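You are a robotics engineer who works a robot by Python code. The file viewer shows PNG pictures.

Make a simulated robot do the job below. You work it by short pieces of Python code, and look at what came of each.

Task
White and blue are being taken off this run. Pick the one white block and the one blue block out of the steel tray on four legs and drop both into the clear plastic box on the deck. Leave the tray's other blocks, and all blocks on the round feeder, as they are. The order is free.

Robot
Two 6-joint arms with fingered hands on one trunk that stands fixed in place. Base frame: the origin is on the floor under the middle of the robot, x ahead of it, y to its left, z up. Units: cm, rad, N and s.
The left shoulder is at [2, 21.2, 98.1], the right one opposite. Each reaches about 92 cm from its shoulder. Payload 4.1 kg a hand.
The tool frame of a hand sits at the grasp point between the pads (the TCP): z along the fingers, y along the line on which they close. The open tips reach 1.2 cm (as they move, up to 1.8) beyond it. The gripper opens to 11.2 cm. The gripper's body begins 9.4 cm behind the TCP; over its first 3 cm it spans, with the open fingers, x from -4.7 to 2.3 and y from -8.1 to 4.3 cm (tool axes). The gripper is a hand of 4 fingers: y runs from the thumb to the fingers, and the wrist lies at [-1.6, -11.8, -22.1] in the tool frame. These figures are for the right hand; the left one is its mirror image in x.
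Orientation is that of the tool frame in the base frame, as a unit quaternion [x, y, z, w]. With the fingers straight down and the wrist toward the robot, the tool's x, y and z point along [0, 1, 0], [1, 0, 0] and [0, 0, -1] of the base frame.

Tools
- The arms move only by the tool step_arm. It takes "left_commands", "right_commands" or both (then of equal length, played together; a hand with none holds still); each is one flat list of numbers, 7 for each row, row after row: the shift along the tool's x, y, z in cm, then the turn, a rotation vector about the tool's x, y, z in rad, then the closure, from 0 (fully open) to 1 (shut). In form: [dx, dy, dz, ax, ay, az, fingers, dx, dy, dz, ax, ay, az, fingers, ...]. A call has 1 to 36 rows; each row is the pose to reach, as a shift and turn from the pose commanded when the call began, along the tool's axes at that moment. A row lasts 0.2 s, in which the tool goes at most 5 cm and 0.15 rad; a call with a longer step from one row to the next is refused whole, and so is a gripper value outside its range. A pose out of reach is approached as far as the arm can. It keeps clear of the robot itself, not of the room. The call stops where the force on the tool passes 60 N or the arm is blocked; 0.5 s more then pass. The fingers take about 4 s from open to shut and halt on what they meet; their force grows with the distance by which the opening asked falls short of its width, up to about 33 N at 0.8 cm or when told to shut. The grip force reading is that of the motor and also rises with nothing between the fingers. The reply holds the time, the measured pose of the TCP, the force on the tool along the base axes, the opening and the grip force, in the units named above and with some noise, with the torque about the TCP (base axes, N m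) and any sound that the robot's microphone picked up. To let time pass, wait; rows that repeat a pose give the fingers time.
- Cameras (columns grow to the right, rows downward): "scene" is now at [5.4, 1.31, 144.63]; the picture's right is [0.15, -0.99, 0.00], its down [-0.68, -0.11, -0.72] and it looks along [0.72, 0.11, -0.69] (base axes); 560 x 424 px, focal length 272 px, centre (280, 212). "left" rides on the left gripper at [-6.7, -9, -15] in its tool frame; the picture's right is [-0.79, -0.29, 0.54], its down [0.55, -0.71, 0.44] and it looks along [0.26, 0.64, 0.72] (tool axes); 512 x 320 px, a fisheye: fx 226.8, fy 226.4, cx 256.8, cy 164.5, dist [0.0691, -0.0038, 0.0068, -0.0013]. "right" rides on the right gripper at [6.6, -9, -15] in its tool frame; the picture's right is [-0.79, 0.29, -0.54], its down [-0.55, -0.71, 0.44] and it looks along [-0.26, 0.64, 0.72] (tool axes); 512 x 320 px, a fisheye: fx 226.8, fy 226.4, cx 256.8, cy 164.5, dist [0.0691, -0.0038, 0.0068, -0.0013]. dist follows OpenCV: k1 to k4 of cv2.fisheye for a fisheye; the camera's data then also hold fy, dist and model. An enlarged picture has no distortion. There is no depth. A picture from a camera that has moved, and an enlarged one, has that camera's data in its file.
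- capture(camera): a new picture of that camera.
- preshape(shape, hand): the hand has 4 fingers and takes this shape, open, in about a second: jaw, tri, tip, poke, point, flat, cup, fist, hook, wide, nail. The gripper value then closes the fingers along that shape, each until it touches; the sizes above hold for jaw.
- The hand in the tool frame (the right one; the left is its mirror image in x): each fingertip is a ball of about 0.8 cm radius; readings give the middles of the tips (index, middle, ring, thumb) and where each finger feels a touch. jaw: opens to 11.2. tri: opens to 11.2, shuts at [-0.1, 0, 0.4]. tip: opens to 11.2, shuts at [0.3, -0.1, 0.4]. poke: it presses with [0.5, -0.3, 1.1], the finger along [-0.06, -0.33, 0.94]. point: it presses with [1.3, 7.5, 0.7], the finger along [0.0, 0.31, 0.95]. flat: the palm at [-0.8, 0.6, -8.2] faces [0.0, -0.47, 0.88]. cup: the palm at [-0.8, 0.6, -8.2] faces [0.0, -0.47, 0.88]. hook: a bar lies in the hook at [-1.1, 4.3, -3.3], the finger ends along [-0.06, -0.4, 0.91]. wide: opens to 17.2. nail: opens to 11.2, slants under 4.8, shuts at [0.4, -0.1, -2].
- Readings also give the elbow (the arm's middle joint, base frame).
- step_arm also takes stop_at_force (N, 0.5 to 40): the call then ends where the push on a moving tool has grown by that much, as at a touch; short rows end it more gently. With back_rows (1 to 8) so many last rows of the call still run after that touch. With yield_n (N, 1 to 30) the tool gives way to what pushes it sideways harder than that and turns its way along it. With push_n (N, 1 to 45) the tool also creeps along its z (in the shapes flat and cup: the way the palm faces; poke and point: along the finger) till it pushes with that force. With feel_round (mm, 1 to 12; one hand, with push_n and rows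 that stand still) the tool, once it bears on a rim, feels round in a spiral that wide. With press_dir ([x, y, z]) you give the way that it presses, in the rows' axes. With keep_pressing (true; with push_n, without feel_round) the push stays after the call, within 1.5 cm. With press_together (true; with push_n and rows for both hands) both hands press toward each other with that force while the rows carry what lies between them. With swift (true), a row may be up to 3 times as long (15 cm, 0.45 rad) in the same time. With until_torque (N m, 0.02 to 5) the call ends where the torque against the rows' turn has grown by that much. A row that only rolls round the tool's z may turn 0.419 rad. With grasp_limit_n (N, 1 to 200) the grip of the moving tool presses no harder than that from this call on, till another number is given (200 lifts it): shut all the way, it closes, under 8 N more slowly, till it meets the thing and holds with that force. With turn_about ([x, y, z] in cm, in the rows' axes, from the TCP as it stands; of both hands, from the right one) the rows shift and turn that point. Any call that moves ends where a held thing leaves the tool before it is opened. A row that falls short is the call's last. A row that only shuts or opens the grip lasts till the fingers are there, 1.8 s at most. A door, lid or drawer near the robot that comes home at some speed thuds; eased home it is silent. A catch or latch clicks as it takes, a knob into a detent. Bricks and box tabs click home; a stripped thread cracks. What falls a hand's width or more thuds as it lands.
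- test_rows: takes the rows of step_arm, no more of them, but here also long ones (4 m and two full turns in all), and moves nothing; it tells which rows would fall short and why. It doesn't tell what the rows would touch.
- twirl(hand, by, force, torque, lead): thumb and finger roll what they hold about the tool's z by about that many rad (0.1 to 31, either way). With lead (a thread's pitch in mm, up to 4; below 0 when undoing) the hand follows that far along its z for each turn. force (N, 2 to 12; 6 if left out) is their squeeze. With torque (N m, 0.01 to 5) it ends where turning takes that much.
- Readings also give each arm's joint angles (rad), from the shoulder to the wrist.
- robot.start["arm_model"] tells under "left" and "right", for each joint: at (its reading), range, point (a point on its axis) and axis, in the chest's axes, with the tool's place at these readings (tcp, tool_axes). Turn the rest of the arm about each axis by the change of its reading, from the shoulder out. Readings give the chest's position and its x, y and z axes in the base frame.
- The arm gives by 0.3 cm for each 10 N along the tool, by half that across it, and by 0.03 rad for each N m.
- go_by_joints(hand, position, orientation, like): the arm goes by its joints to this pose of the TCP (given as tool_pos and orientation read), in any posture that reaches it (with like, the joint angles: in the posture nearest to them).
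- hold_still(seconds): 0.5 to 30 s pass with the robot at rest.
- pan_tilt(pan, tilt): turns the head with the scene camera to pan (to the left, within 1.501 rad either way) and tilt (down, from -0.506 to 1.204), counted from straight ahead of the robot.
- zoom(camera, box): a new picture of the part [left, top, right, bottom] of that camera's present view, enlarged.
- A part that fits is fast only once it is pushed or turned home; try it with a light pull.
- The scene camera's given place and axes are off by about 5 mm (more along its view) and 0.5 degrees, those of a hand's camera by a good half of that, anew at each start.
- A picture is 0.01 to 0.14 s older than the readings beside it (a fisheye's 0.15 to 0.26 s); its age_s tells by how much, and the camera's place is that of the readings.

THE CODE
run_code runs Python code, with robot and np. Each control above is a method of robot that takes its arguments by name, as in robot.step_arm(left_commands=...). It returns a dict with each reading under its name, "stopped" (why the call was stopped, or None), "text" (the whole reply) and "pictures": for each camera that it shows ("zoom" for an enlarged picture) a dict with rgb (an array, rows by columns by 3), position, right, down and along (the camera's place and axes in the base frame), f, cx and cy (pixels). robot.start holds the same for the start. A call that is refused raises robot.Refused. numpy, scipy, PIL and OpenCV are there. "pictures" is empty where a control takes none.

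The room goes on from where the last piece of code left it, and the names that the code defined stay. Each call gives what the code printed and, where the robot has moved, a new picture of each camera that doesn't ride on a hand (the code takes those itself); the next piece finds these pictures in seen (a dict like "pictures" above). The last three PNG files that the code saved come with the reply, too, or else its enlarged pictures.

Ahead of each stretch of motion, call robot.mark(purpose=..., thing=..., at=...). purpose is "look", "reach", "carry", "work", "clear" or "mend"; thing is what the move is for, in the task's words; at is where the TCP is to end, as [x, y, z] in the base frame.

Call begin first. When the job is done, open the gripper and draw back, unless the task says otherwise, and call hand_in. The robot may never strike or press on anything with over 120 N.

Request:
begin()

```text
The code runs in /workdir/runs/start0.
time_s: 0.0
left_tool_pos: [41.53, 26.83, 122.34]
left_orientation: [0.628, 0.778, 0.0, 0.0]
left_force: [0.9, 0.2, -0.4]
left_ft_torque: [-0.01, 0.01, 0.0]
left_grip_width: 11.18
left_finger_force: 0.0
left_shape: jaw
left_fingertips: [[-1.21, 6.34, 0.39], [1.1, 6.42, 0.37], [3.42, 6.46, 0.0], [0.0, -6.46, 0.22]]
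left_joint angles: [-0.55, -0.058, 0.0, 1.627, -0.738, 1.271, 0.761]
left_elbow: [3.23, 33.24, 133.6]
right_tool_pos: [47.18, -13.68, 116.46]
right_orientation: [0.628, 0.778, 0.001, 0.0]
right_force: [-0.3, -0.4, 0.5]
right_ft_torque: [0.03, -0.01, 0.0]
right_grip_width: 11.19
right_finger_force: 0.0
right_shape: jaw
right_fingertips: [[1.21, 6.24, 0.44], [-1.1, 6.41, 0.4], [-3.36, 6.35, 0.06], [0.05, -6.4, 0.16]]
right_joint angles: [-0.604, 0.138, 0.0, 1.667, -0.595, 0.963, 0.531]
right_elbow: [9.08, -28.9, 133.96]
chest position: [0.09, 0.14, 98.04]
chest axes: [[1.0, 0.0, 0.0], [0.0, 1.0, 0.0], [0.0, 0.0, 1.0]]
head pan, tilt: [0.155, 0.759]
at 0 s; pictures: scene
```

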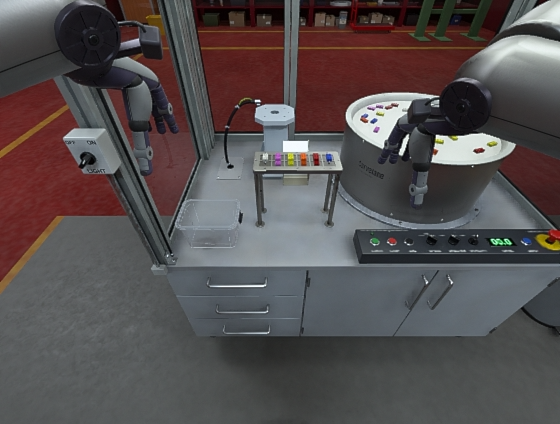

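```python
from PIL import Image
import json
print(robot.start.keys())
print({k:v for k,v in robot.start['pictures']['scene'].items() if k!='rgb'})
print(robot.start['arm_model'])
z1=robot.zoom(camera='scene',box=[245,125,350,205])
z2=robot.zoom(camera='scene',box=[160,130,360,280])
for z in (z1,z2):
    print(z['text']); print({k:v for k,v in z['pictures']['zoom'].items() if k!='rgb'}, z['pictures']['zoom']['rgb'].shape)
```

```text
dict_keys(['stopped', 'text', 'time_s', 'left_tool_pos', 'left_orientation', 'left_force', 'left_ft_torque', 'left_grip_width', 'left_finger_force', 'left_shape', 'left_fingertips', 'left_joint angles', 'left_elbow', 'right_tool_pos', 'right_orientation', 'right_force', 'right_ft_torque', 'right_grip_width', 'right_finger_force', 'right_shape', 'right_fingertips', 'right_joint angles', 'right_elbow', 'chest position', 'chest axes', 'head pan, tilt', 'pictures', 'arm_model'])
{'position': array([  5.4 ,   1.31, 144.63]), 'right': array([ 0.1548, -0.9879,  0.    ]), 'down': array([-0.6805, -0.1067, -0.7249]), 'along': array([ 0.7162,  0.1122, -0.6888]), 'f': 271.6, 'cx': 280.0, 'cy': 212.0, 'age_s': 0.026}
{'left': {'at': [-0.54908, -0.05707, 0.0, 1.62647, -0.73775, 1.27112, 0.76166], 'range': [[-2.25147, 2.25147], [-1.46608, 2.05949], [0.0, 0.0], [0.03491, 2.56563], [-2.86234, 2.86234], [-2.00713, 2.00713], [-3.00197, 3.00197]], 'point': [[2.0, 15.66, -15.14], [2.0, 21.19, 0.0], [1.46, 25.33, 10.36], [3.28, 33.27, 35.37], [10.94, 30.12, 40.4], [29.64, 25.92, 46.45], [33.76, 26.81, 40.85]], 'axis': [[0.0, 0.3429, 0.9394], [0.522, 0.8013, -0.2925], [0.0, 0.0, 0.0], [0.522, 0.8013, -0.2925], [-0.853, 0.4898, -0.1803], [0.3854, 0.824, 0.4153], [-0.5881, -0.1275, 0.7987]], 'slides': [False, False, False, False, False, False, False], 'tcp': [41.54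, 26.81, 24.31], 'tool_axes': [[-0.2119, 0.9773, 0.0], [0.9773, 0.2119, -0.0001], [-0.0001, -0.0001, -1.0]]}, 'right': {'at': [-0.60388, 0.13823, 0.0, 1.66714, -0.59551, 0.96395, 0.53006], 'range': [[-2.25147, 2.25147], [-1.46608, 2.05949], [0.0, 0.0], [0.03491, 2.56563], [-2.86234, 2.86234], [-2.00713, 2.00713], [-3.00197, 3.00197]], 'point': [[2.0, -15.66, -15.14], [2.0, -21.19, 0.0], [3.27, -24.16, 10.69], [9.18, -29.01, 35.86], [17.07, -24.39, 39.09], [35.97, -17.7, 40.44], [40.09, -16.81, 34.85]], 'axis': [[0.0, 0.3429, -0.9394], [-0.5679, 0.7732, 0.2823], [0.0, 0.0, 0.0], [-0.5679, 0.7732, 0.2823], [0.8006, 0.5985, -0.0289], [-0.5774, 0.7577, -0.3043], [0.5882, 0.1275, -0.7986]], 'slides': [False, False, False, False, False, False, False], 'tcp': [47.17, -13.59, 18.3], 'tool_axes': [[-0.2119, 0.9773, 0.0], [0.9773, 0.2119, 0.0001], [0.0001, 0.0, -1.0]]}}
5.30 times; it has an f, cx and cy of its own
{'position': array([  5.4 ,   1.31, 144.63]), 'right': array([ 0.1548, -0.9879,  0.    ]), 'down': array([-0.6805, -0.1067, -0.7249]), 'along': array([ 0.7162,  0.1122, -0.6888]), 'f': 1439.3, 'cx': 187.2, 'cy': 461.1, 'age_s': 0.026} (424, 560, 3)
2.80 times; it has an f, cx and cy of its own
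{'position': array([  5.4 ,   1.31, 144.63]), 'right': array([ 0.1548, -0.9879,  0.    ]), 'down': array([-0.6805, -0.1067, -0.7249]), 'along': array([ 0.7162,  0.1122, -0.6888]), 'f': 760.4, 'cx': 336.0, 'cy': 231.6, 'age_s': 0.026} (424, 560, 3)
at 0 s; pictures: 002_zoom.png, 003_zoom.png
```

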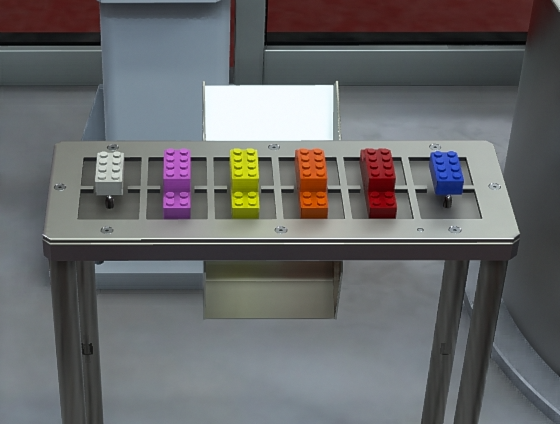

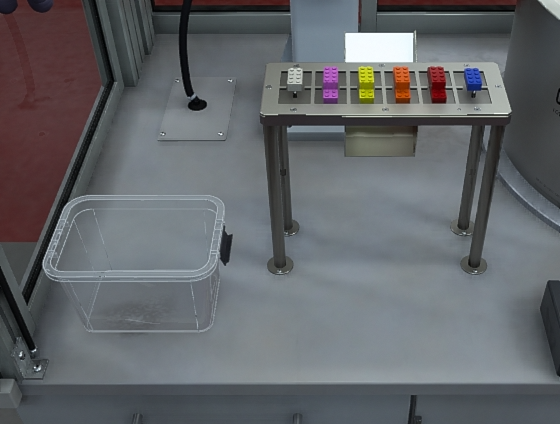

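```python
import cv2
def save(p,name,s=1):
    im=Image.fromarray(p['rgb'])
    if s!=1: im=im.resize((int(im.width*s),int(im.height*s)),Image.LANCZOS)
    im.save(name)
za=robot.zoom(camera='scene',box=[250,140,300,178])['pictures']['zoom']
zb=robot.zoom(camera='scene',box=[298,140,348,178])['pictures']['zoom']
L0=robot.capture(camera='left')['pictures']['left']
R0=robot.capture(camera='right')['pictures']['right']
Image.fromarray(np.hstack([za['rgb'],zb['rgb']])).save('zab.png')
save(L0,'L0.png',2);save(R0,'R0.png',2)
for p in (za,zb,L0,R0): print({k:v for k,v in p.items() if k!='rgb'})
```

```text
{'position': array([  5.4 ,   1.31, 144.63]), 'right': array([ 0.1548, -0.9879,  0.    ]), 'down': array([-0.6805, -0.1067, -0.7249]), 'along': array([ 0.7162,  0.1122, -0.6888]), 'f': 3030.0, 'cx': 335.8, 'cy': 803.4, 'age_s': 0.026}
{'position': array([  5.4 ,   1.31, 144.63]), 'right': array([ 0.1548, -0.9879,  0.    ]), 'down': array([-0.6805, -0.1067, -0.7249]), 'along': array([ 0.7162,  0.1122, -0.6888]), 'f': 3030.0, 'cx': -199.8, 'cy': 803.4, 'age_s': 0.026}
{'position': array([ 34.07,  18.41, 137.46]), 'right': array([-0.113 , -0.8352, -0.5383]), 'down': array([-0.8115,  0.3902, -0.4351]), 'along': array([ 0.5734,  0.3877, -0.7217]), 'f': 226.8, 'cx': 256.8, 'cy': 164.5, 'fy': 226.4, 'dist': array([ 0.0691, -0.0038,  0.0068, -0.0013]), 'model': 'fisheye', 'age_s': 0.258}
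{'position': array([ 37.  ,  -8.93, 131.45]), 'right': array([ 0.4488, -0.7144,  0.5368]), 'down': array([-0.5773, -0.6904, -0.436 ]), 'along': array([ 0.6821, -0.1142, -0.7222]), 'f': 226.8, 'cx': 256.8, 'cy': 164.5, 'fy': 226.4, 'dist': array([ 0.0691, -0.0038,  0.0068, -0.0013]), 'model': 'fisheye', 'age_s': 0.222}
at 0 s; pictures: zab.png, L0.png, R0.png
```

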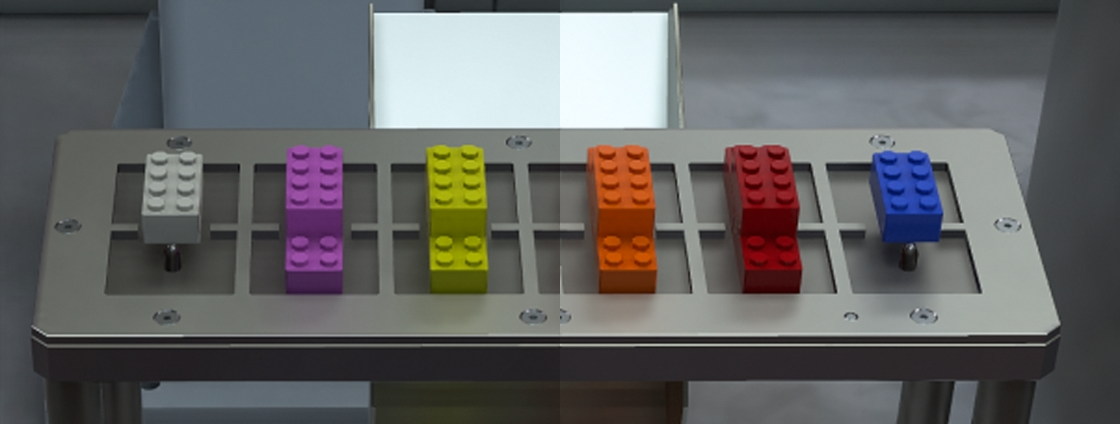

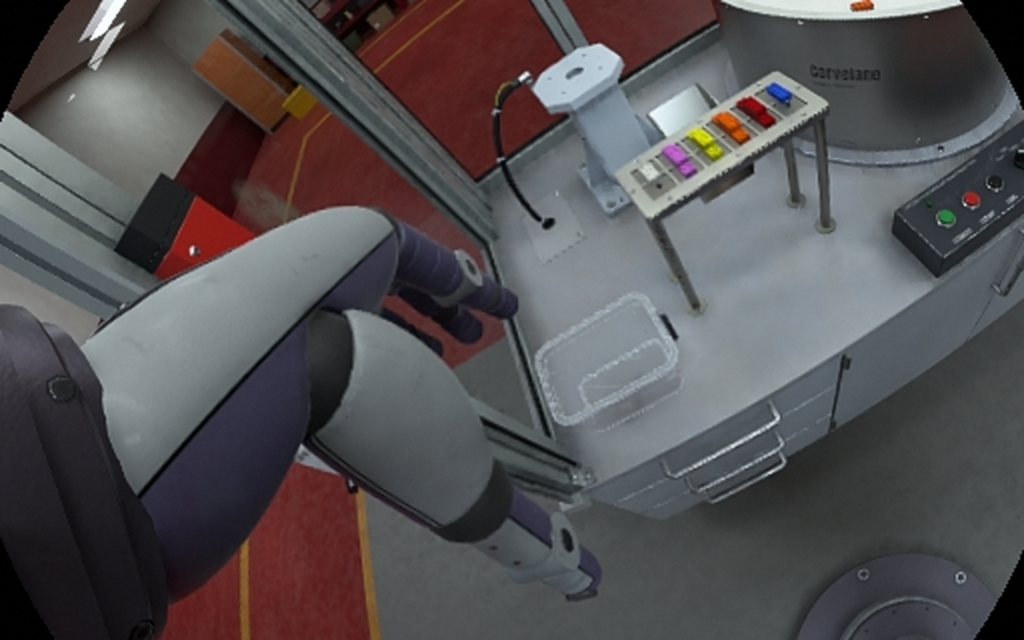

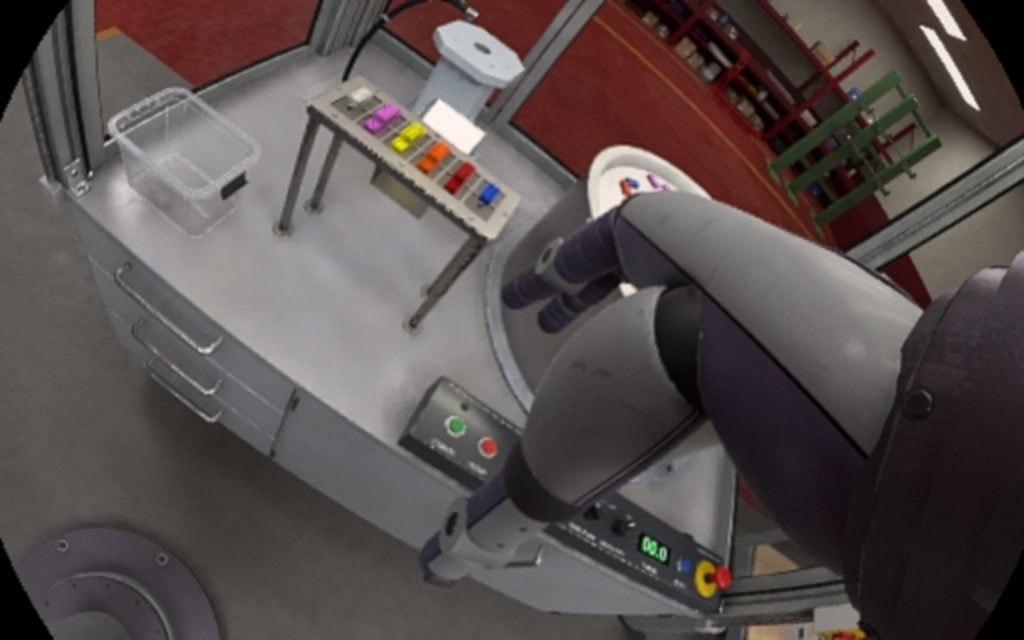

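```python
Lz=robot.zoom(camera='left',box=[300,25,425,118])['pictures']['zoom']
Rz=robot.zoom(camera='right',box=[145,30,270,125])['pictures']['zoom']
save(Lz,'Lz.png',2);save(Rz,'Rz.png',2)
for p in (Lz,Rz): print({k:v for k,v in p.items() if k!='rgb'},p['rgb'].shape)
```

```text
{'position': array([ 34.07,  18.41, 137.46]), 'right': array([-0.113 , -0.8352, -0.5383]), 'down': array([-0.8115,  0.3902, -0.4351]), 'along': array([ 0.5734,  0.3877, -0.7217]), 'f': 641.8, 'cx': -124.9, 'cy': 587.6, 'age_s': 0.258} (512, 512, 3)
{'position': array([ 37.  ,  -8.93, 131.45]), 'right': array([ 0.4488, -0.7144,  0.5368]), 'down': array([-0.5773, -0.6904, -0.436 ]), 'along': array([ 0.6821, -0.1142, -0.7222]), 'f': 785.5, 'cx': 461.4, 'cy': 603.1, 'age_s': 0.222} (512, 512, 3)
at 0 s; pictures: Lz.png, Rz.png
```

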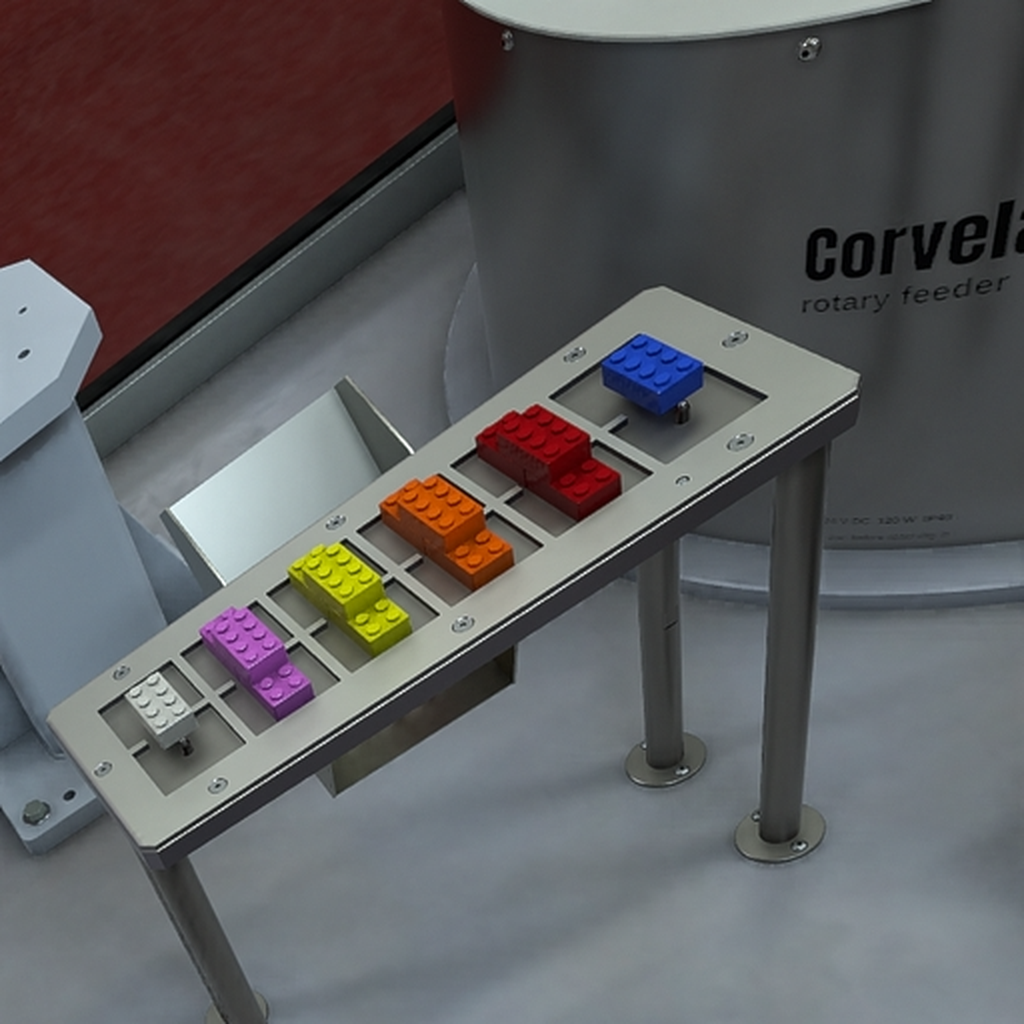

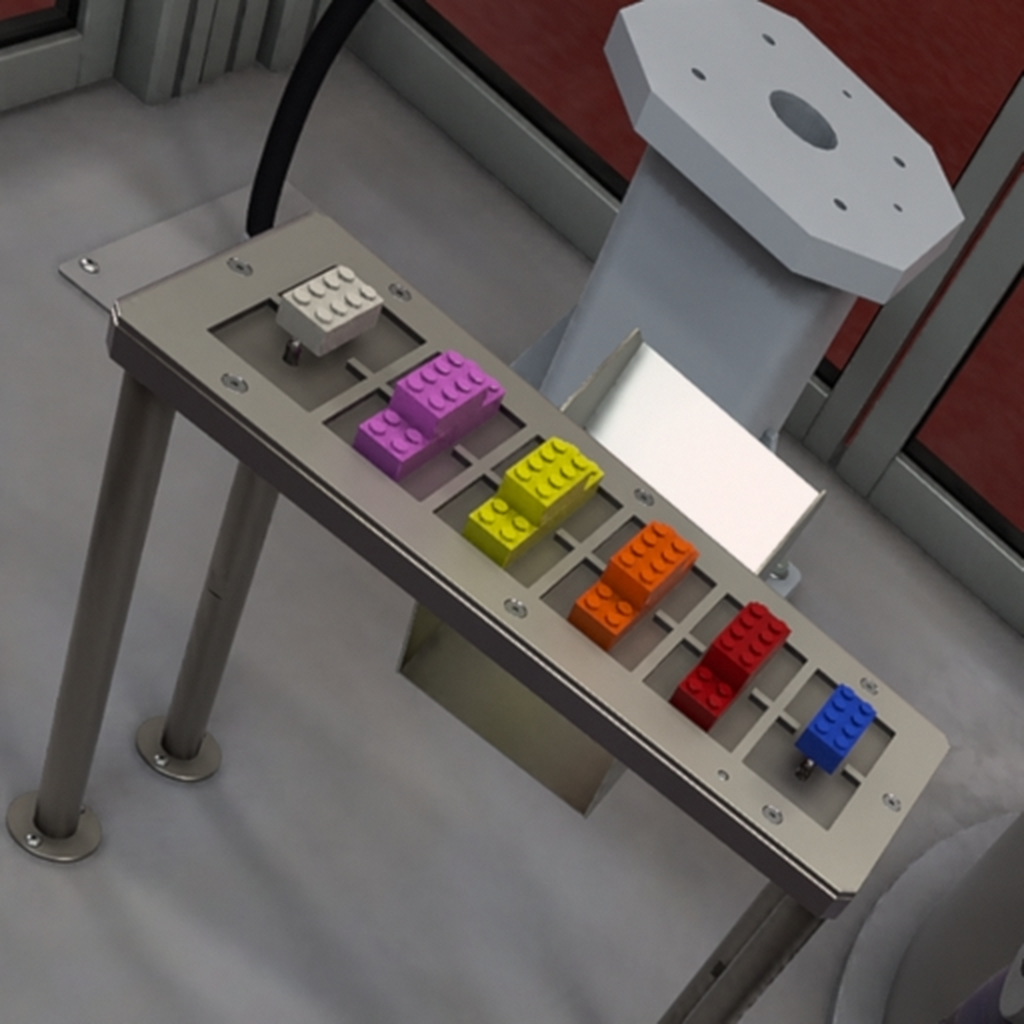

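```python
from scipy.spatial.transform import Rotation as Rot
from scipy.optimize import least_squares
np.set_printoptions(precision=2,suppress=True,linewidth=160)
def ray(p,u,v):
    if p.get('model')=='fisheye':
        K=np.array([[p['f'],0,p['cx']],[0,p['fy'],p['cy']],[0,0,1.]])
        x,y=cv2.fisheye.undistortPoints(np.array([[[u,v]]],float),K,np.array(p['dist']))[0,0]
    else:
        x=(u-p['cx'])/p['f'];y=(v-p['cy'])/p['f']
    d=p['right']*x+p['down']*y+p['along']
    return np.array(p['position'],float),d/np.linalg.norm(d)
def proj(p,X):
    d=np.array(X,float)-p['position']
    c=np.array([d@p['right'],d@p['down'],d@p['along']])
    if p.get('model')=='fisheye':
        r=np.hypot(c[0],c[1]);t=np.arctan2(r,c[2]);k=p['dist']
        td=t*(1+k[0]*t**2+k[1]*t**4+k[2]*t**6+k[3]*t**8)
        return np.array([p['cx']+p['f']*td*c[0]/r,p['cy']+p['fy']*td*c[1]/r])
    return np.array([p['cx']+p['f']*c[0]/c[2],p['cy']+p['f']*c[1]/c[2]])
def tri(rs):
    A=np.zeros((3,3));b=np.zeros(3)
    for o,d in rs:
        M=np.eye(3)-np.outer(d,d);A+=M;b+=M@o
    X=np.linalg.solve(A,b)
    return X,np.array([np.linalg.norm(np.cross(X-o,d)) for o,d in rs])
def onz(p,u,v,z):
    o,d=ray(p,u,v);return o+d*(z-o[2])/d[2]
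S={'fl':(za,179,142),'el':(za,67,226),'nl':(za,166,317),'fm':(za,518,142),'nm':(za,533,316),'fr':(zb,322,142),'er':(zb,447,224),'nr':(zb,363,316)}
Lp={'fl':(121,673),'el':(103,769),'nl':(218,785),'fm':(335,522),'nm':(462,624),'fr':(574,354),'er':(735,339),'nr':(740,441)}
Rp={'fl':(400,292),'el':(239,266),'nl':(234,383),'fm':(644,497),'nm':(515,607),'fr':(869,686),'er':(892,802),'nr':(772,814)}
S.update({'W':(za,172,179),'B':(zb,347,178)})
Lp.update({'W':(159,700),'B':(652,361)})
Rp.update({'W':(334,294),'B':(839,717)})
for k in S:
    rs=[ray(*S[k]),ray(Lz,Lp[k][0]/2,Lp[k][1]/2),ray(Rz,Rp[k][0]/2,Rp[k][1]/2)]
    print(k,*tri(rs),' LR',*tri(rs[1:]))
zW=robot.zoom(camera='left',box=[310,72,346,102])['pictures']['zoom']
zWr=robot.zoom(camera='right',box=[160,35,196,65])['pictures']['zoom']
zB=robot.zoom(camera='left',box=[372,33,408,63])['pictures']['zoom']
zBr=robot.zoom(camera='right',box=[226,84,262,114])['pictures']['zoom']
print([z['rgb'].shape for z in (zW,zWr,zB,zBr)])
Image.fromarray(np.vstack([np.hstack([zW['rgb'],zWr['rgb']]),np.hstack([zB['rgb'],zBr['rgb']])])).save('q.png')
```

```text
fl [81.85 18.07 97.79] [0.46 0.24 0.26]  LR [81.67 18.07 98.21] [0.03 0.03]
el [77.07 20.32 97.74] [0.46 0.25 0.26]  LR [76.87 20.27 98.2 ] [0.04 0.04]
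nl [73.16 16.69 97.7 ] [0.47 0.24 0.29]  LR [72.95 16.65 98.21] [0.02 0.02]
fm [83.33  8.29 97.87] [0.51 0.24 0.31]  LR [83.09  8.38 98.34] [0.03 0.03]
nm [74.67  6.91 97.78] [0.53 0.22 0.36]  LR [74.41  7.   98.34] [0.01 0.01]
fr [84.83 -1.46 97.91] [0.57 0.23 0.38]  LR [84.46 -1.25 98.48] [0.01 0.01]
er [81.   -5.09 97.88] [0.56 0.18 0.42]  LR [80.58 -4.82 98.51] [0.03 0.03]
nr [76.19 -2.88 97.81] [0.57 0.22 0.42]  LR [75.81 -2.65 98.48] [0.01 0.01]
W [77.28 17.27 99.41] [0.43 0.23 0.25]  LR [77.1  17.24 99.83] [0.02 0.02]
B [80.13 -2.07 99.55] [0.52 0.22 0.36]  LR [ 79.8   -1.84 100.07] [0.03 0.03]
[(512, 512, 3), (512, 512, 3), (512, 512, 3), (512, 512, 3)]
at 0 s; pictures: q.png
```

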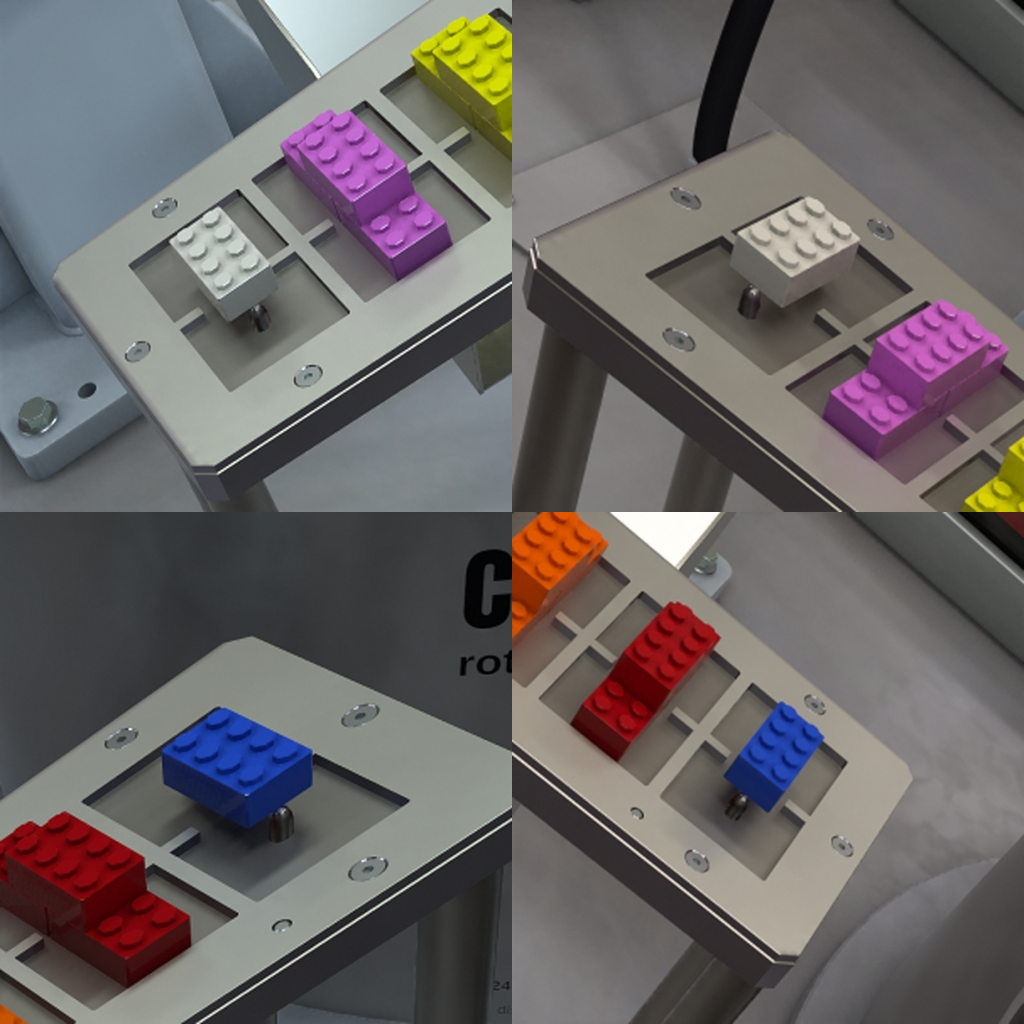

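```python
bS=robot.zoom(camera='scene',box=[140,180,265,280])['pictures']['zoom']
bL=robot.zoom(camera='left',box=[245,135,360,255])['pictures']['zoom']
bR=robot.zoom(camera='right',box=[40,30,140,125])['pictures']['zoom']
hL=robot.zoom(camera='scene',box=[90,40,220,185])['pictures']['zoom']
hR=robot.zoom(camera='scene',box=[360,90,480,215])['pictures']['zoom']
save(bS,'bS.png',2)
Image.fromarray(np.hstack([bL['rgb'],bR['rgb']])).resize((1536,768),Image.LANCZOS).save('bLR.png')
Image.fromarray(np.hstack([hL['rgb'],hR['rgb']])).save('h.png')
```

```text
at 0 s; pictures: bS.png, bLR.png, h.png
```

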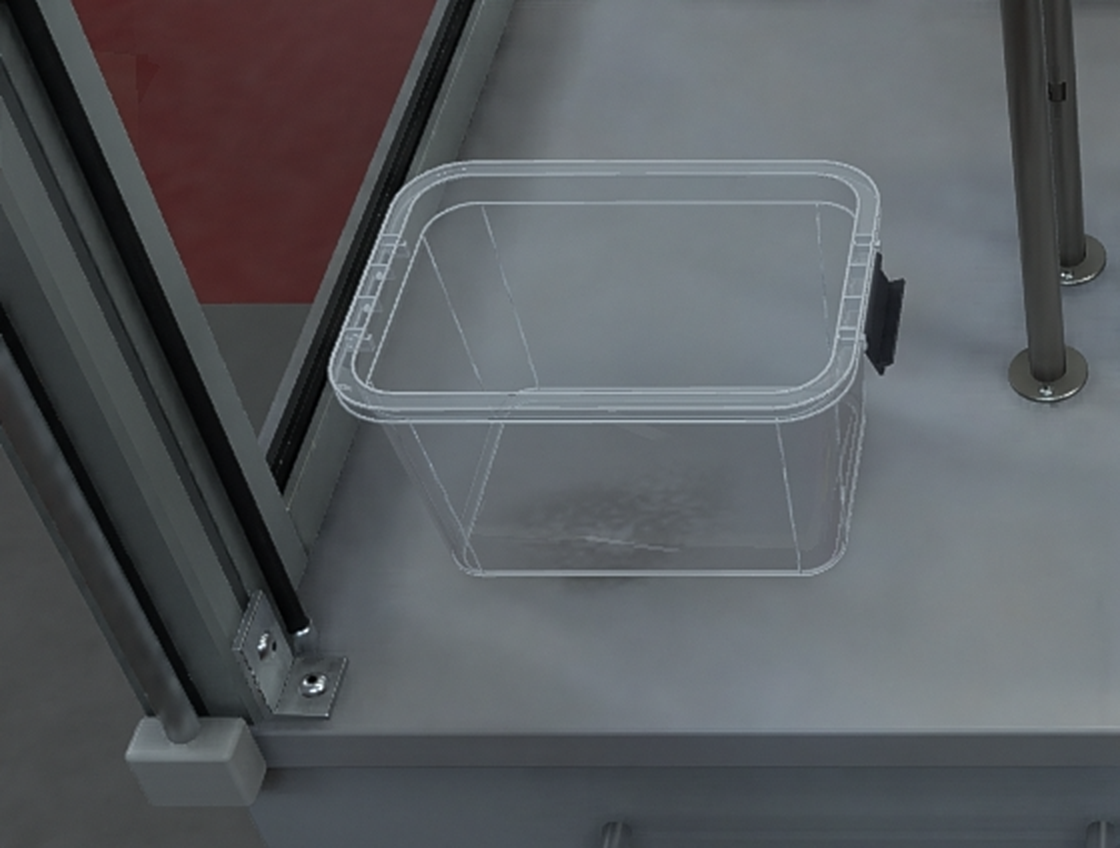

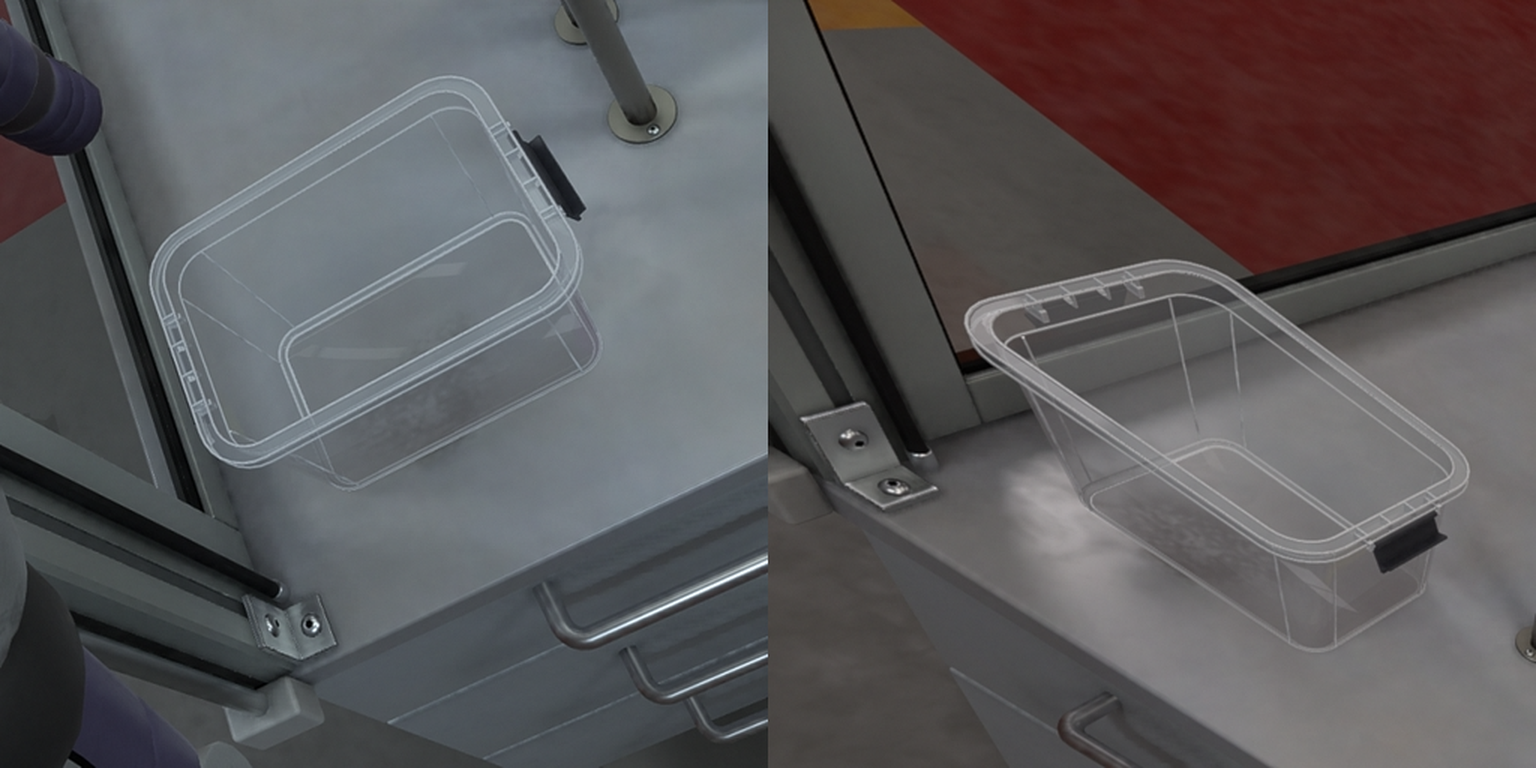

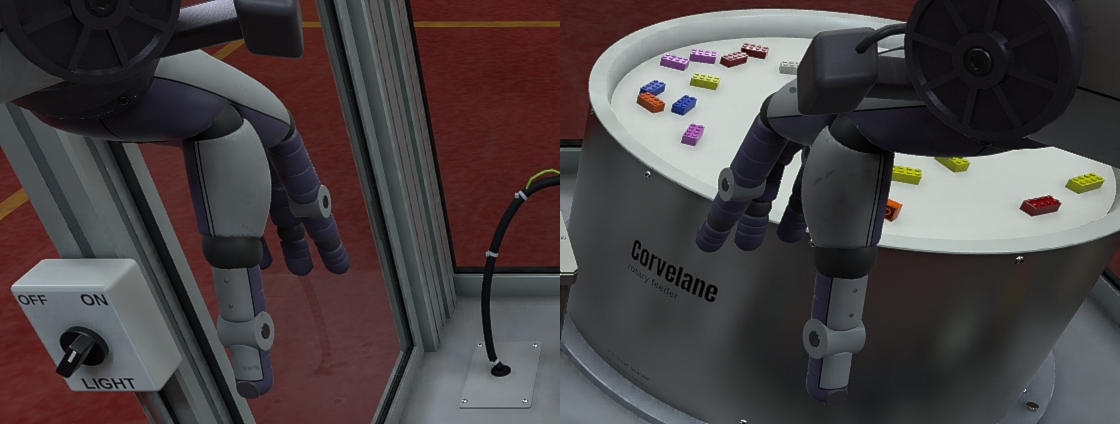

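```python
def T3(s,l,r):
    rs=[ray(bS,s[0]/2,s[1]/2),ray(bL,l[0]/1.5,l[1]/1.5),ray(bR,(r[0]-768)/1.5,r[1]/1.5)]
    print(*tri(rs),' LR',*tri(rs[1:]))
T3((313,684),(310,623),(894,485))  # bracket bolt
T3((883,374),(579,220),(1384,573)) # latch near
T3((904,279),(537,135),(1446,535)) # latch far
T3((329,717),(300,660),(885,511))
T3((801,573),(582,371),(1292,641)) # bottom near right
T3((482,204),(203,250),(1231,310))
T3((424,235),(185,299),(1170,297))
for z in (84,85,86,87):
    print(z)
    print(' S',[onz(bS,u/2,v/2,z)[:2] for u,v in [(640,174),(590,393),(385,285),(845,285)]])
    print(' L',[onz(bL,u/1.5,v/1.5,z)[:2] for u,v in [(310,160),(400,365),(187,350),(520,170)]])
    print(' R',[onz(bR,(u-768)/1.5,v/1.5,z)[:2] for u,v in [(1320,365),(1140,440),(1085,292),(1390,510)]])
```

```text
[53.17 44.22 72.09] [0.44 0.28 0.39]  LR [53.   43.57 73.39] [0.03 0.03]
[64.71 23.78 80.79] [0.45 0.18 0.4 ]  LR [64.44 23.6  81.69] [0.06 0.06]
[69.09 24.02 81.79] [0.53 0.25 0.4 ]  LR [68.76 23.85 82.73] [0. 0.]
[52.54 44.94 70.04] [1.02 0.91 0.12]  LR [52.89 46.59 68.3 ] [0.09 0.09]
[61.34 27.15 72.25] [0.51 0.24 0.47]  LR [61.03 26.82 73.58] [0.06 0.06]
[69.96 41.67 82.56] [0.5  0.3  0.36]  LR [69.58 41.13 83.56] [0.03 0.03]
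[67.73 43.2  82.52] [0.4  0.22 0.32]  LR [67.42 42.71 83.38] [0.01 0.01]
84
 S [array([70.46, 34.87]), array([58.61, 32.63]), array([62.81, 42.3 ]), array([65.51, 25.04])]
 L [array([71.77, 34.3 ]), array([59.59, 32.7 ]), array([64.25, 42.82]), array([66.58, 24.96])]
 R [array([70.74, 35.96]), array([59.4 , 33.57]), array([63.62, 43.01]), array([66.56, 25.62])]
85
 S [array([69.38, 34.32]), array([57.73, 32.12]), array([61.86, 41.63]), array([64.52, 24.65])]
 L [array([71.07, 34.01]), array([59.12, 32.43]), array([63.69, 42.36]), array([65.98, 24.83])]
 R [array([70.03, 35.02]), array([58.93, 32.68]), array([63.06, 41.91]), array([65.93, 24.9 ])]
86
 S [array([68.31, 33.77]), array([56.86, 31.6 ]), array([60.91, 40.95]), array([63.53, 24.26])]
 L [array([70.36, 33.71]), array([58.64, 32.16]), array([63.12, 41.9 ]), array([65.37, 24.71])]
 R [array([69.32, 34.07]), array([58.45, 31.78]), array([62.5 , 40.82]), array([65.31, 24.17])]
87
 S [array([67.24, 33.21]), array([55.98, 31.08]), array([59.97, 40.27]), array([62.54, 23.86])]
 L [array([69.66, 33.41]), array([58.16, 31.89]), array([62.56, 41.45]), array([64.76, 24.59])]
 R [array([68.6 , 33.12]), array([57.98, 30.88]), array([61.93, 39.73]), array([64.69, 23.44])]
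at 0 s; pictures: none, as the robot has not moved
```

```python
AM=robot.start['arm_model'];CH=np.array(robot.start['chest position'])
def fk(h,q,pts=False):
    m=AM[h];R=np.eye(3);t=np.zeros(3);P=[]
    for i in range(7):
        a=np.array(m['axis'][i]);p=np.array(m['point'][i])
        P.append(R@p+t+CH)
        if np.linalg.norm(a)<.5: continue
        Ri=Rot.from_rotvec(a/np.linalg.norm(a)*(q[i]-m['at'][i])).as_matrix()
        t=t+R@(p-Ri@p);R=R@Ri
    X=R@np.array(m['tcp'])+t+CH;Rt=R@np.array(m['tool_axes']).T
    return (X,Rt,P) if pts else (X,Rt)
IDX=[0,1,3,4,5,6]
def ik(h,X,R,q0):
    rg=np.array(AM[h]['range'])[IDX]
    def f(x):
        q=np.zeros(7);q[IDX]=x;Y,Q=fk(h,q)
        return np.r_[Y-X,30*Rot.from_matrix(Q@R.T).as_rotvec()]
    s=least_squares(f,np.clip(np.array(q0)[IDX],rg[:,0]+1e-3,rg[:,1]-1e-3),bounds=(rg[:,0],rg[:,1]))
    q=np.zeros(7);q[IDX]=s.x
    return q,np.linalg.norm(s.fun)
R0m=np.array([[0,1,0],[1,0,0],[0,0,-1.]]).T
YAW=np.radians(8.4);U=np.array([np.cos(YAW),np.sin(YAW),0]);V=np.array([-U[1],U[0],0]);Z=np.array([0,0,1.])
def att(yaw,roll=0,pitch=0):
    # yaw of the closing line from U; roll about closing line (+: fingers swing to tool +x); pitch (+: fingers swing to tool +y)
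    return Rot.from_euler('z',YAW+np.radians(yaw)).as_matrix()@R0m@Rot.from_euler('x',-np.radians(pitch)).as_matrix()@Rot.from_euler('y',np.radians(roll)).as_matrix()
W=np.array([77.1,17.25,99.2]);B=np.array([79.85,-1.9,99.3]);BOX=np.array([65,33.5,85])
qL=robot.start['left_joint angles'];qR=robot.start['right_joint angles']
for nm,X in (('W',W),('B',B)):
    for a in [(0,0,0),(0,0,5),(0,0,8),(0,-15,0),(0,-15,5),(0,-30,0),(0,-30,8),(-90,20,0),(-90,30,0),(-90,35,0),(-90,40,0),(-90,45,0),(-90,50,0),(-90,55,0)]:
        q,e=ik('left',X,att(*a),qL);P=fk('left',q,True)[2]
        print(nm,a,q,round(e,2),'elbow',P[3],'wrist',P[5])
for a in [(0,0,10),(0,0,15),(0,0,20),(90,-45,0),(90,-55,0)]:
    q,e=ik('right',B,att(*a),qR);P=fk('right',q,True)[2]
    print('R B',a,q,round(e,2),'elbow',P[3],'wrist',P[5])
for a in [(0,0,0),(0,0,15),(-30,15,10),(-45,30,0),(-60,30,0),(-60,40,-10),(-90,40,0),(-90,40,-20)]:
    q,e=ik('left',BOX,att(*a),qL);P=fk('left',q,True)[2]
    print('BOX',a,q,round(e,2),'elbow',P[3],'wrist',P[5])
```

```text
W (0, 0, 0) [-0.27  1.16  0.    0.36 -0.6   1.1   0.43] 0.61 elbow [ 36.4   16.42 112.09] wrist [ 64.44  17.19 121.02]
W (0, 0, 5) [-0.26  0.99  0.    0.8  -0.76  0.83  0.65] 0.0 elbow [ 33.99  19.27 117.45] wrist [ 63.3   16.88 120.22]
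W (0, 0, 8) [-0.26  0.92  0.    0.98 -0.9   0.7   0.81] 0.0 elbow [ 32.87  20.53 119.27] wrist [ 62.23  16.72 119.48]
W (0, -15, 0) [-0.19  1.07  0.    0.47 -0.34  0.98  0.4 ] 0.0 elbow [ 35.82  20.14 114.14] wrist [ 64.33  22.77 120.16]
W (0, -15, 5) [-0.19  0.92  0.    0.87 -0.46  0.67  0.54] 0.0 elbow [ 33.23  22.41 118.72] wrist [ 62.57  22.51 119.05]
W (0, -30, 0) [-0.11  0.98  0.    0.62 -0.03  0.83  0.32] 0.0 elbow [ 34.87  23.95 115.84] wrist [ 63.58  27.89 117.55]
W (0, -30, 8) [-0.11  0.86  0.    0.95 -0.03  0.49  0.26] 0.0 elbow [ 32.45  25.57 119.46] wrist [ 61.17  27.53 115.72]
W (-90, 20, 0) [ 0.08  1.14  0.    0.3  -2.82 -1.28  1.43] 3.85 elbow [ 37.28  28.09 108.75] wrist [ 64.7   27.67 118.9 ]
W (-90, 30, 0) [ 0.07  1.14  0.    0.3  -2.81 -1.2   1.33] 0.88 elbow [ 37.32  27.94 108.7 ] wrist [ 64.78  27.43 118.77]
W (-90, 35, 0) [ 0.07  1.01  0.    0.63 -2.75 -0.97  1.19] 0.0 elbow [ 35.41  29.35 113.01] wrist [ 64.15  27.29 118.28]
W (-90, 40, 0) [ 0.07  0.9   0.    0.92 -2.64 -0.74  1.01] 0.0 elbow [ 33.38  30.41 116.4 ] wrist [ 62.55  27.05 117.22]
W (-90, 45, 0) [ 0.07  0.83  0.    1.13 -2.47 -0.56  0.78] 0.0 elbow [ 31.94  30.89 118.44] wrist [ 61.04  26.83 116.02]
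W (-90, 50, 0) [ 0.05  0.78  0.    1.32 -2.17 -0.42  0.42] 0.0 elbow [ 30.8   30.85 120.03] wrist [ 59.65  26.62 114.7 ]
W (-90, 55, 0) [ 0.01  0.74  0.    1.47 -1.71 -0.33 -0.07] 0.0 elbow [ 29.97  30.09 121.37] wrist [ 58.37  26.44 113.25]
B (0, 0, 0) [-0.49  1.28  0.    0.39 -0.76  1.03  0.76] 5.35 elbow [ 34.43   7.39 110.62] wrist [ 61.88   0.08 118.71]
B (0, 0, 5) [-0.5   1.29  0.    0.4  -0.83  0.98  0.8 ] 3.83 elbow [ 34.42   7.12 110.34] wrist [ 61.81  -0.71 118.29]
B (0, 0, 8) [-0.5   1.3   0.    0.41 -0.87  0.95  0.83] 2.94 elbow [ 34.43   6.96 110.15] wrist [ 61.77  -1.19 117.99]
B (0, -15, 0) [-0.44  1.27  0.    0.35 -0.53  0.94  0.73] 3.46 elbow [ 35.19   9.35 110.66] wrist [ 63.14   4.52 118.39]
B (0, -15, 5) [-0.44  1.27  0.    0.36 -0.58  0.89  0.75] 1.96 elbow [ 35.18   9.11 110.46] wrist [ 63.13   3.88 118.05]
B (0, -30, 0) [-0.38  1.27  0.    0.29 -0.26  0.88  0.66] 1.66 elbow [ 36.14  11.35 109.86] wrist [ 64.41   8.94 116.77]
B (0, -30, 8) [-0.38  1.15  0.    0.61 -0.38  0.59  0.74] 0.0 elbow [ 35.09  13.08 113.58] wrist [ 63.92   8.38 115.82]
B (-90, 20, 0) [-0.37  1.25  0.    0.2   0.11  1.1  -1.27] 6.75 elbow [ 36.11  11.76 110.28] wrist [ 64.03  10.01 117.57]
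B (-90, 30, 0) [-0.17  1.24  0.    0.35 -2.86 -0.94  1.51] 3.9 elbow [ 37.89  18.43 108.47] wrist [ 64.56  10.01 116.91]
B (-90, 35, 0) [-0.18  1.23  0.    0.39 -2.86 -0.87  1.45] 2.63 elbow [ 37.75  18.38 108.91] wrist [ 64.49   9.51 116.65]
B (-90, 40, 0) [-0.19  1.2   0.    0.47 -2.86 -0.77  1.4 ] 1.43 elbow [ 37.43  18.49 109.94] wrist [ 64.26   8.85 116.32]
B (-90, 45, 0) [-0.2   1.15  0.    0.61 -2.86 -0.63  1.34] 0.35 elbow [ 36.8   18.79 111.73] wrist [ 63.61   7.95 115.87]
B (-90, 50, 0) [-0.21  1.07  0.    0.83 -2.76 -0.42  1.18] 0.0 elbow [ 35.76  19.62 114.23] wrist [ 62.39   7.47 114.79]
B (-90, 55, 0) [-0.24  1.    0.    1.12 -2.23 -0.16  0.6 ] 0.0 elbow [ 34.44  19.69 116.73] wrist [ 61.12   7.28 113.35]
R B (0, 0, 10) [-0.41  1.25  0.    0.36 -0.57  0.86  0.34] 1.02 elbow [ 35.53 -10.14 110.74] wrist [ 63.62  -6.02 118.47]
R B (0, 0, 15) [-0.4   1.13  0.    0.7  -0.75  0.62  0.55] 0.0 elbow [ 34.48 -12.57 114.7 ] wrist [ 63.13  -6.03 117.63]
R B (0, 0, 20) [-0.36  1.01  0.    1.04 -1.2   0.4   1.01] 0.0 elbow [ 33.45 -15.61 117.68] wrist [ 61.62  -6.26 116.06]
R B (90, -45, 0) [-0.09  1.25  0.    0.34 -2.65 -1.01  0.99] 1.06 elbow [ 38.39 -21.02 107.04] wrist [ 65.99 -15.74 115.58]
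R B (90, -55, 0) [-0.09  1.04  0.    0.92 -2.3  -0.63  0.48] 0.0 elbow [ 35.92 -23.49 113.78] wrist [ 64.57 -16.1  113.35]
BOX (0, 0, 0) [ 0.16  0.66  0.    1.76 -1.6   0.26  1.37] 0.0 elbow [ 27.39  34.59 122.17] wrist [ 53.07  33.4  107.14]
BOX (0, 0, 15) [ 0.3   0.63  0.    1.84 -2.86  0.34  2.51] 0.71 elbow [ 25.91  37.88 121.64] wrist [ 48.24  32.08 103.73]
BOX (-30, 15, 10) [ 0.13  0.64  0.    1.64  0.34 -0.04 -1.1 ] 1.38 elbow [ 27.12  33.97 122.79] wrist [ 48.32  36.34 103.54]
BOX (-45, 30, 0) [ 0.2   0.65  0.    1.56  1.81 -0.07 -3.  ] 2.27 elbow [ 27.12  35.37 122.02] wrist [ 47.98  31.42 103.41]
BOX (-60, 30, 0) [ 0.17  0.63  0.    1.83 -0.96 -0.11 -0.4 ] 0.0 elbow [ 26.52  34.97 122.85] wrist [ 50.1   36.78 105.  ]
BOX (-60, 40, -10) [ 0.27  0.65  0.    1.75 -2.86  0.07  1.26] 0.97 elbow [ 26.57  37.06 121.53] wrist [ 50.2   31.4  105.31]
BOX (-90, 40, 0) [ 0.41  0.67  0.    1.74 -1.92 -0.55 -0.09] 0.0 elbow [ 25.96  40.38 119.62] wrist [ 50.45  43.3  103.02]
BOX (-90, 40, -20) [ 0.32  0.65  0.    1.73 -2.41 -0.26  0.28] 0.0 elbow [ 26.16  38.29 121.09] wrist [ 51.45  36.5  105.98]
at 0 s; pictures: none, as the robot has not moved
```

```python
robot.mark(purpose='reach',thing='white block',at=[77.1,17.2,99.6])
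r=robot.preshape(shape='tip',hand='left');print(r['text'])
hL=robot.zoom(camera='scene',box=[90,40,220,185])['pictures']['zoom']
L1=robot.capture(camera='left')['pictures']['left']
fz=robot.zoom(camera='left',box=[140,90,320,310])['pictures']['zoom']
save(hL,'hL.png',2);save(L1,'L1.png',2);save(fz,'fz.png',2)
```

```text
time_s: 0.9
left_tool_pos: [41.52, 26.83, 122.34]
left_orientation: [0.628, 0.778, 0.0, 0.0]
left_force: [0.3, -0.2, -0.4]
left_ft_torque: [0.0, 0.01, -0.02]
left_grip_width: 10.82
left_finger_force: 0.1
left_shape: tip
left_fingertips: [[-1.17, 6.21, 0.39], [1.15, -1.46, -3.28], [2.76, -1.77, -3.76], [0.0, -6.46, 0.22]]
left_joint angles: [-0.55, -0.058, 0.0, 1.627, -0.738, 1.271, 0.763]
left_elbow: [3.23, 33.24, 133.6]
right_tool_pos: [47.18, -13.68, 116.47]
right_orientation: [0.628, 0.778, 0.001, 0.0]
right_force: [-0.1, 0.4, -0.1]
right_ft_torque: [-0.01, 0.03, -0.03]
right_grip_width: 11.19
right_finger_force: 0.0
right_shape: jaw
right_fingertips: [[1.21, 6.24, 0.44], [-1.1, 6.41, 0.4], [-3.36, 6.35, 0.06], [0.05, -6.4, 0.16]]
right_joint angles: [-0.604, 0.138, 0.0, 1.667, -0.595, 0.963, 0.531]
right_elbow: [9.08, -28.9, 133.96]
chest position: [0.09, 0.14, 98.04]
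chest axes: [[1.0, 0.0, 0.0], [0.0, 1.0, 0.0], [0.0, 0.0, 1.0]]
head pan, tilt: [0.155, 0.759]
at 1 s; pictures: scene, hL.png, L1.png, fz.png
```

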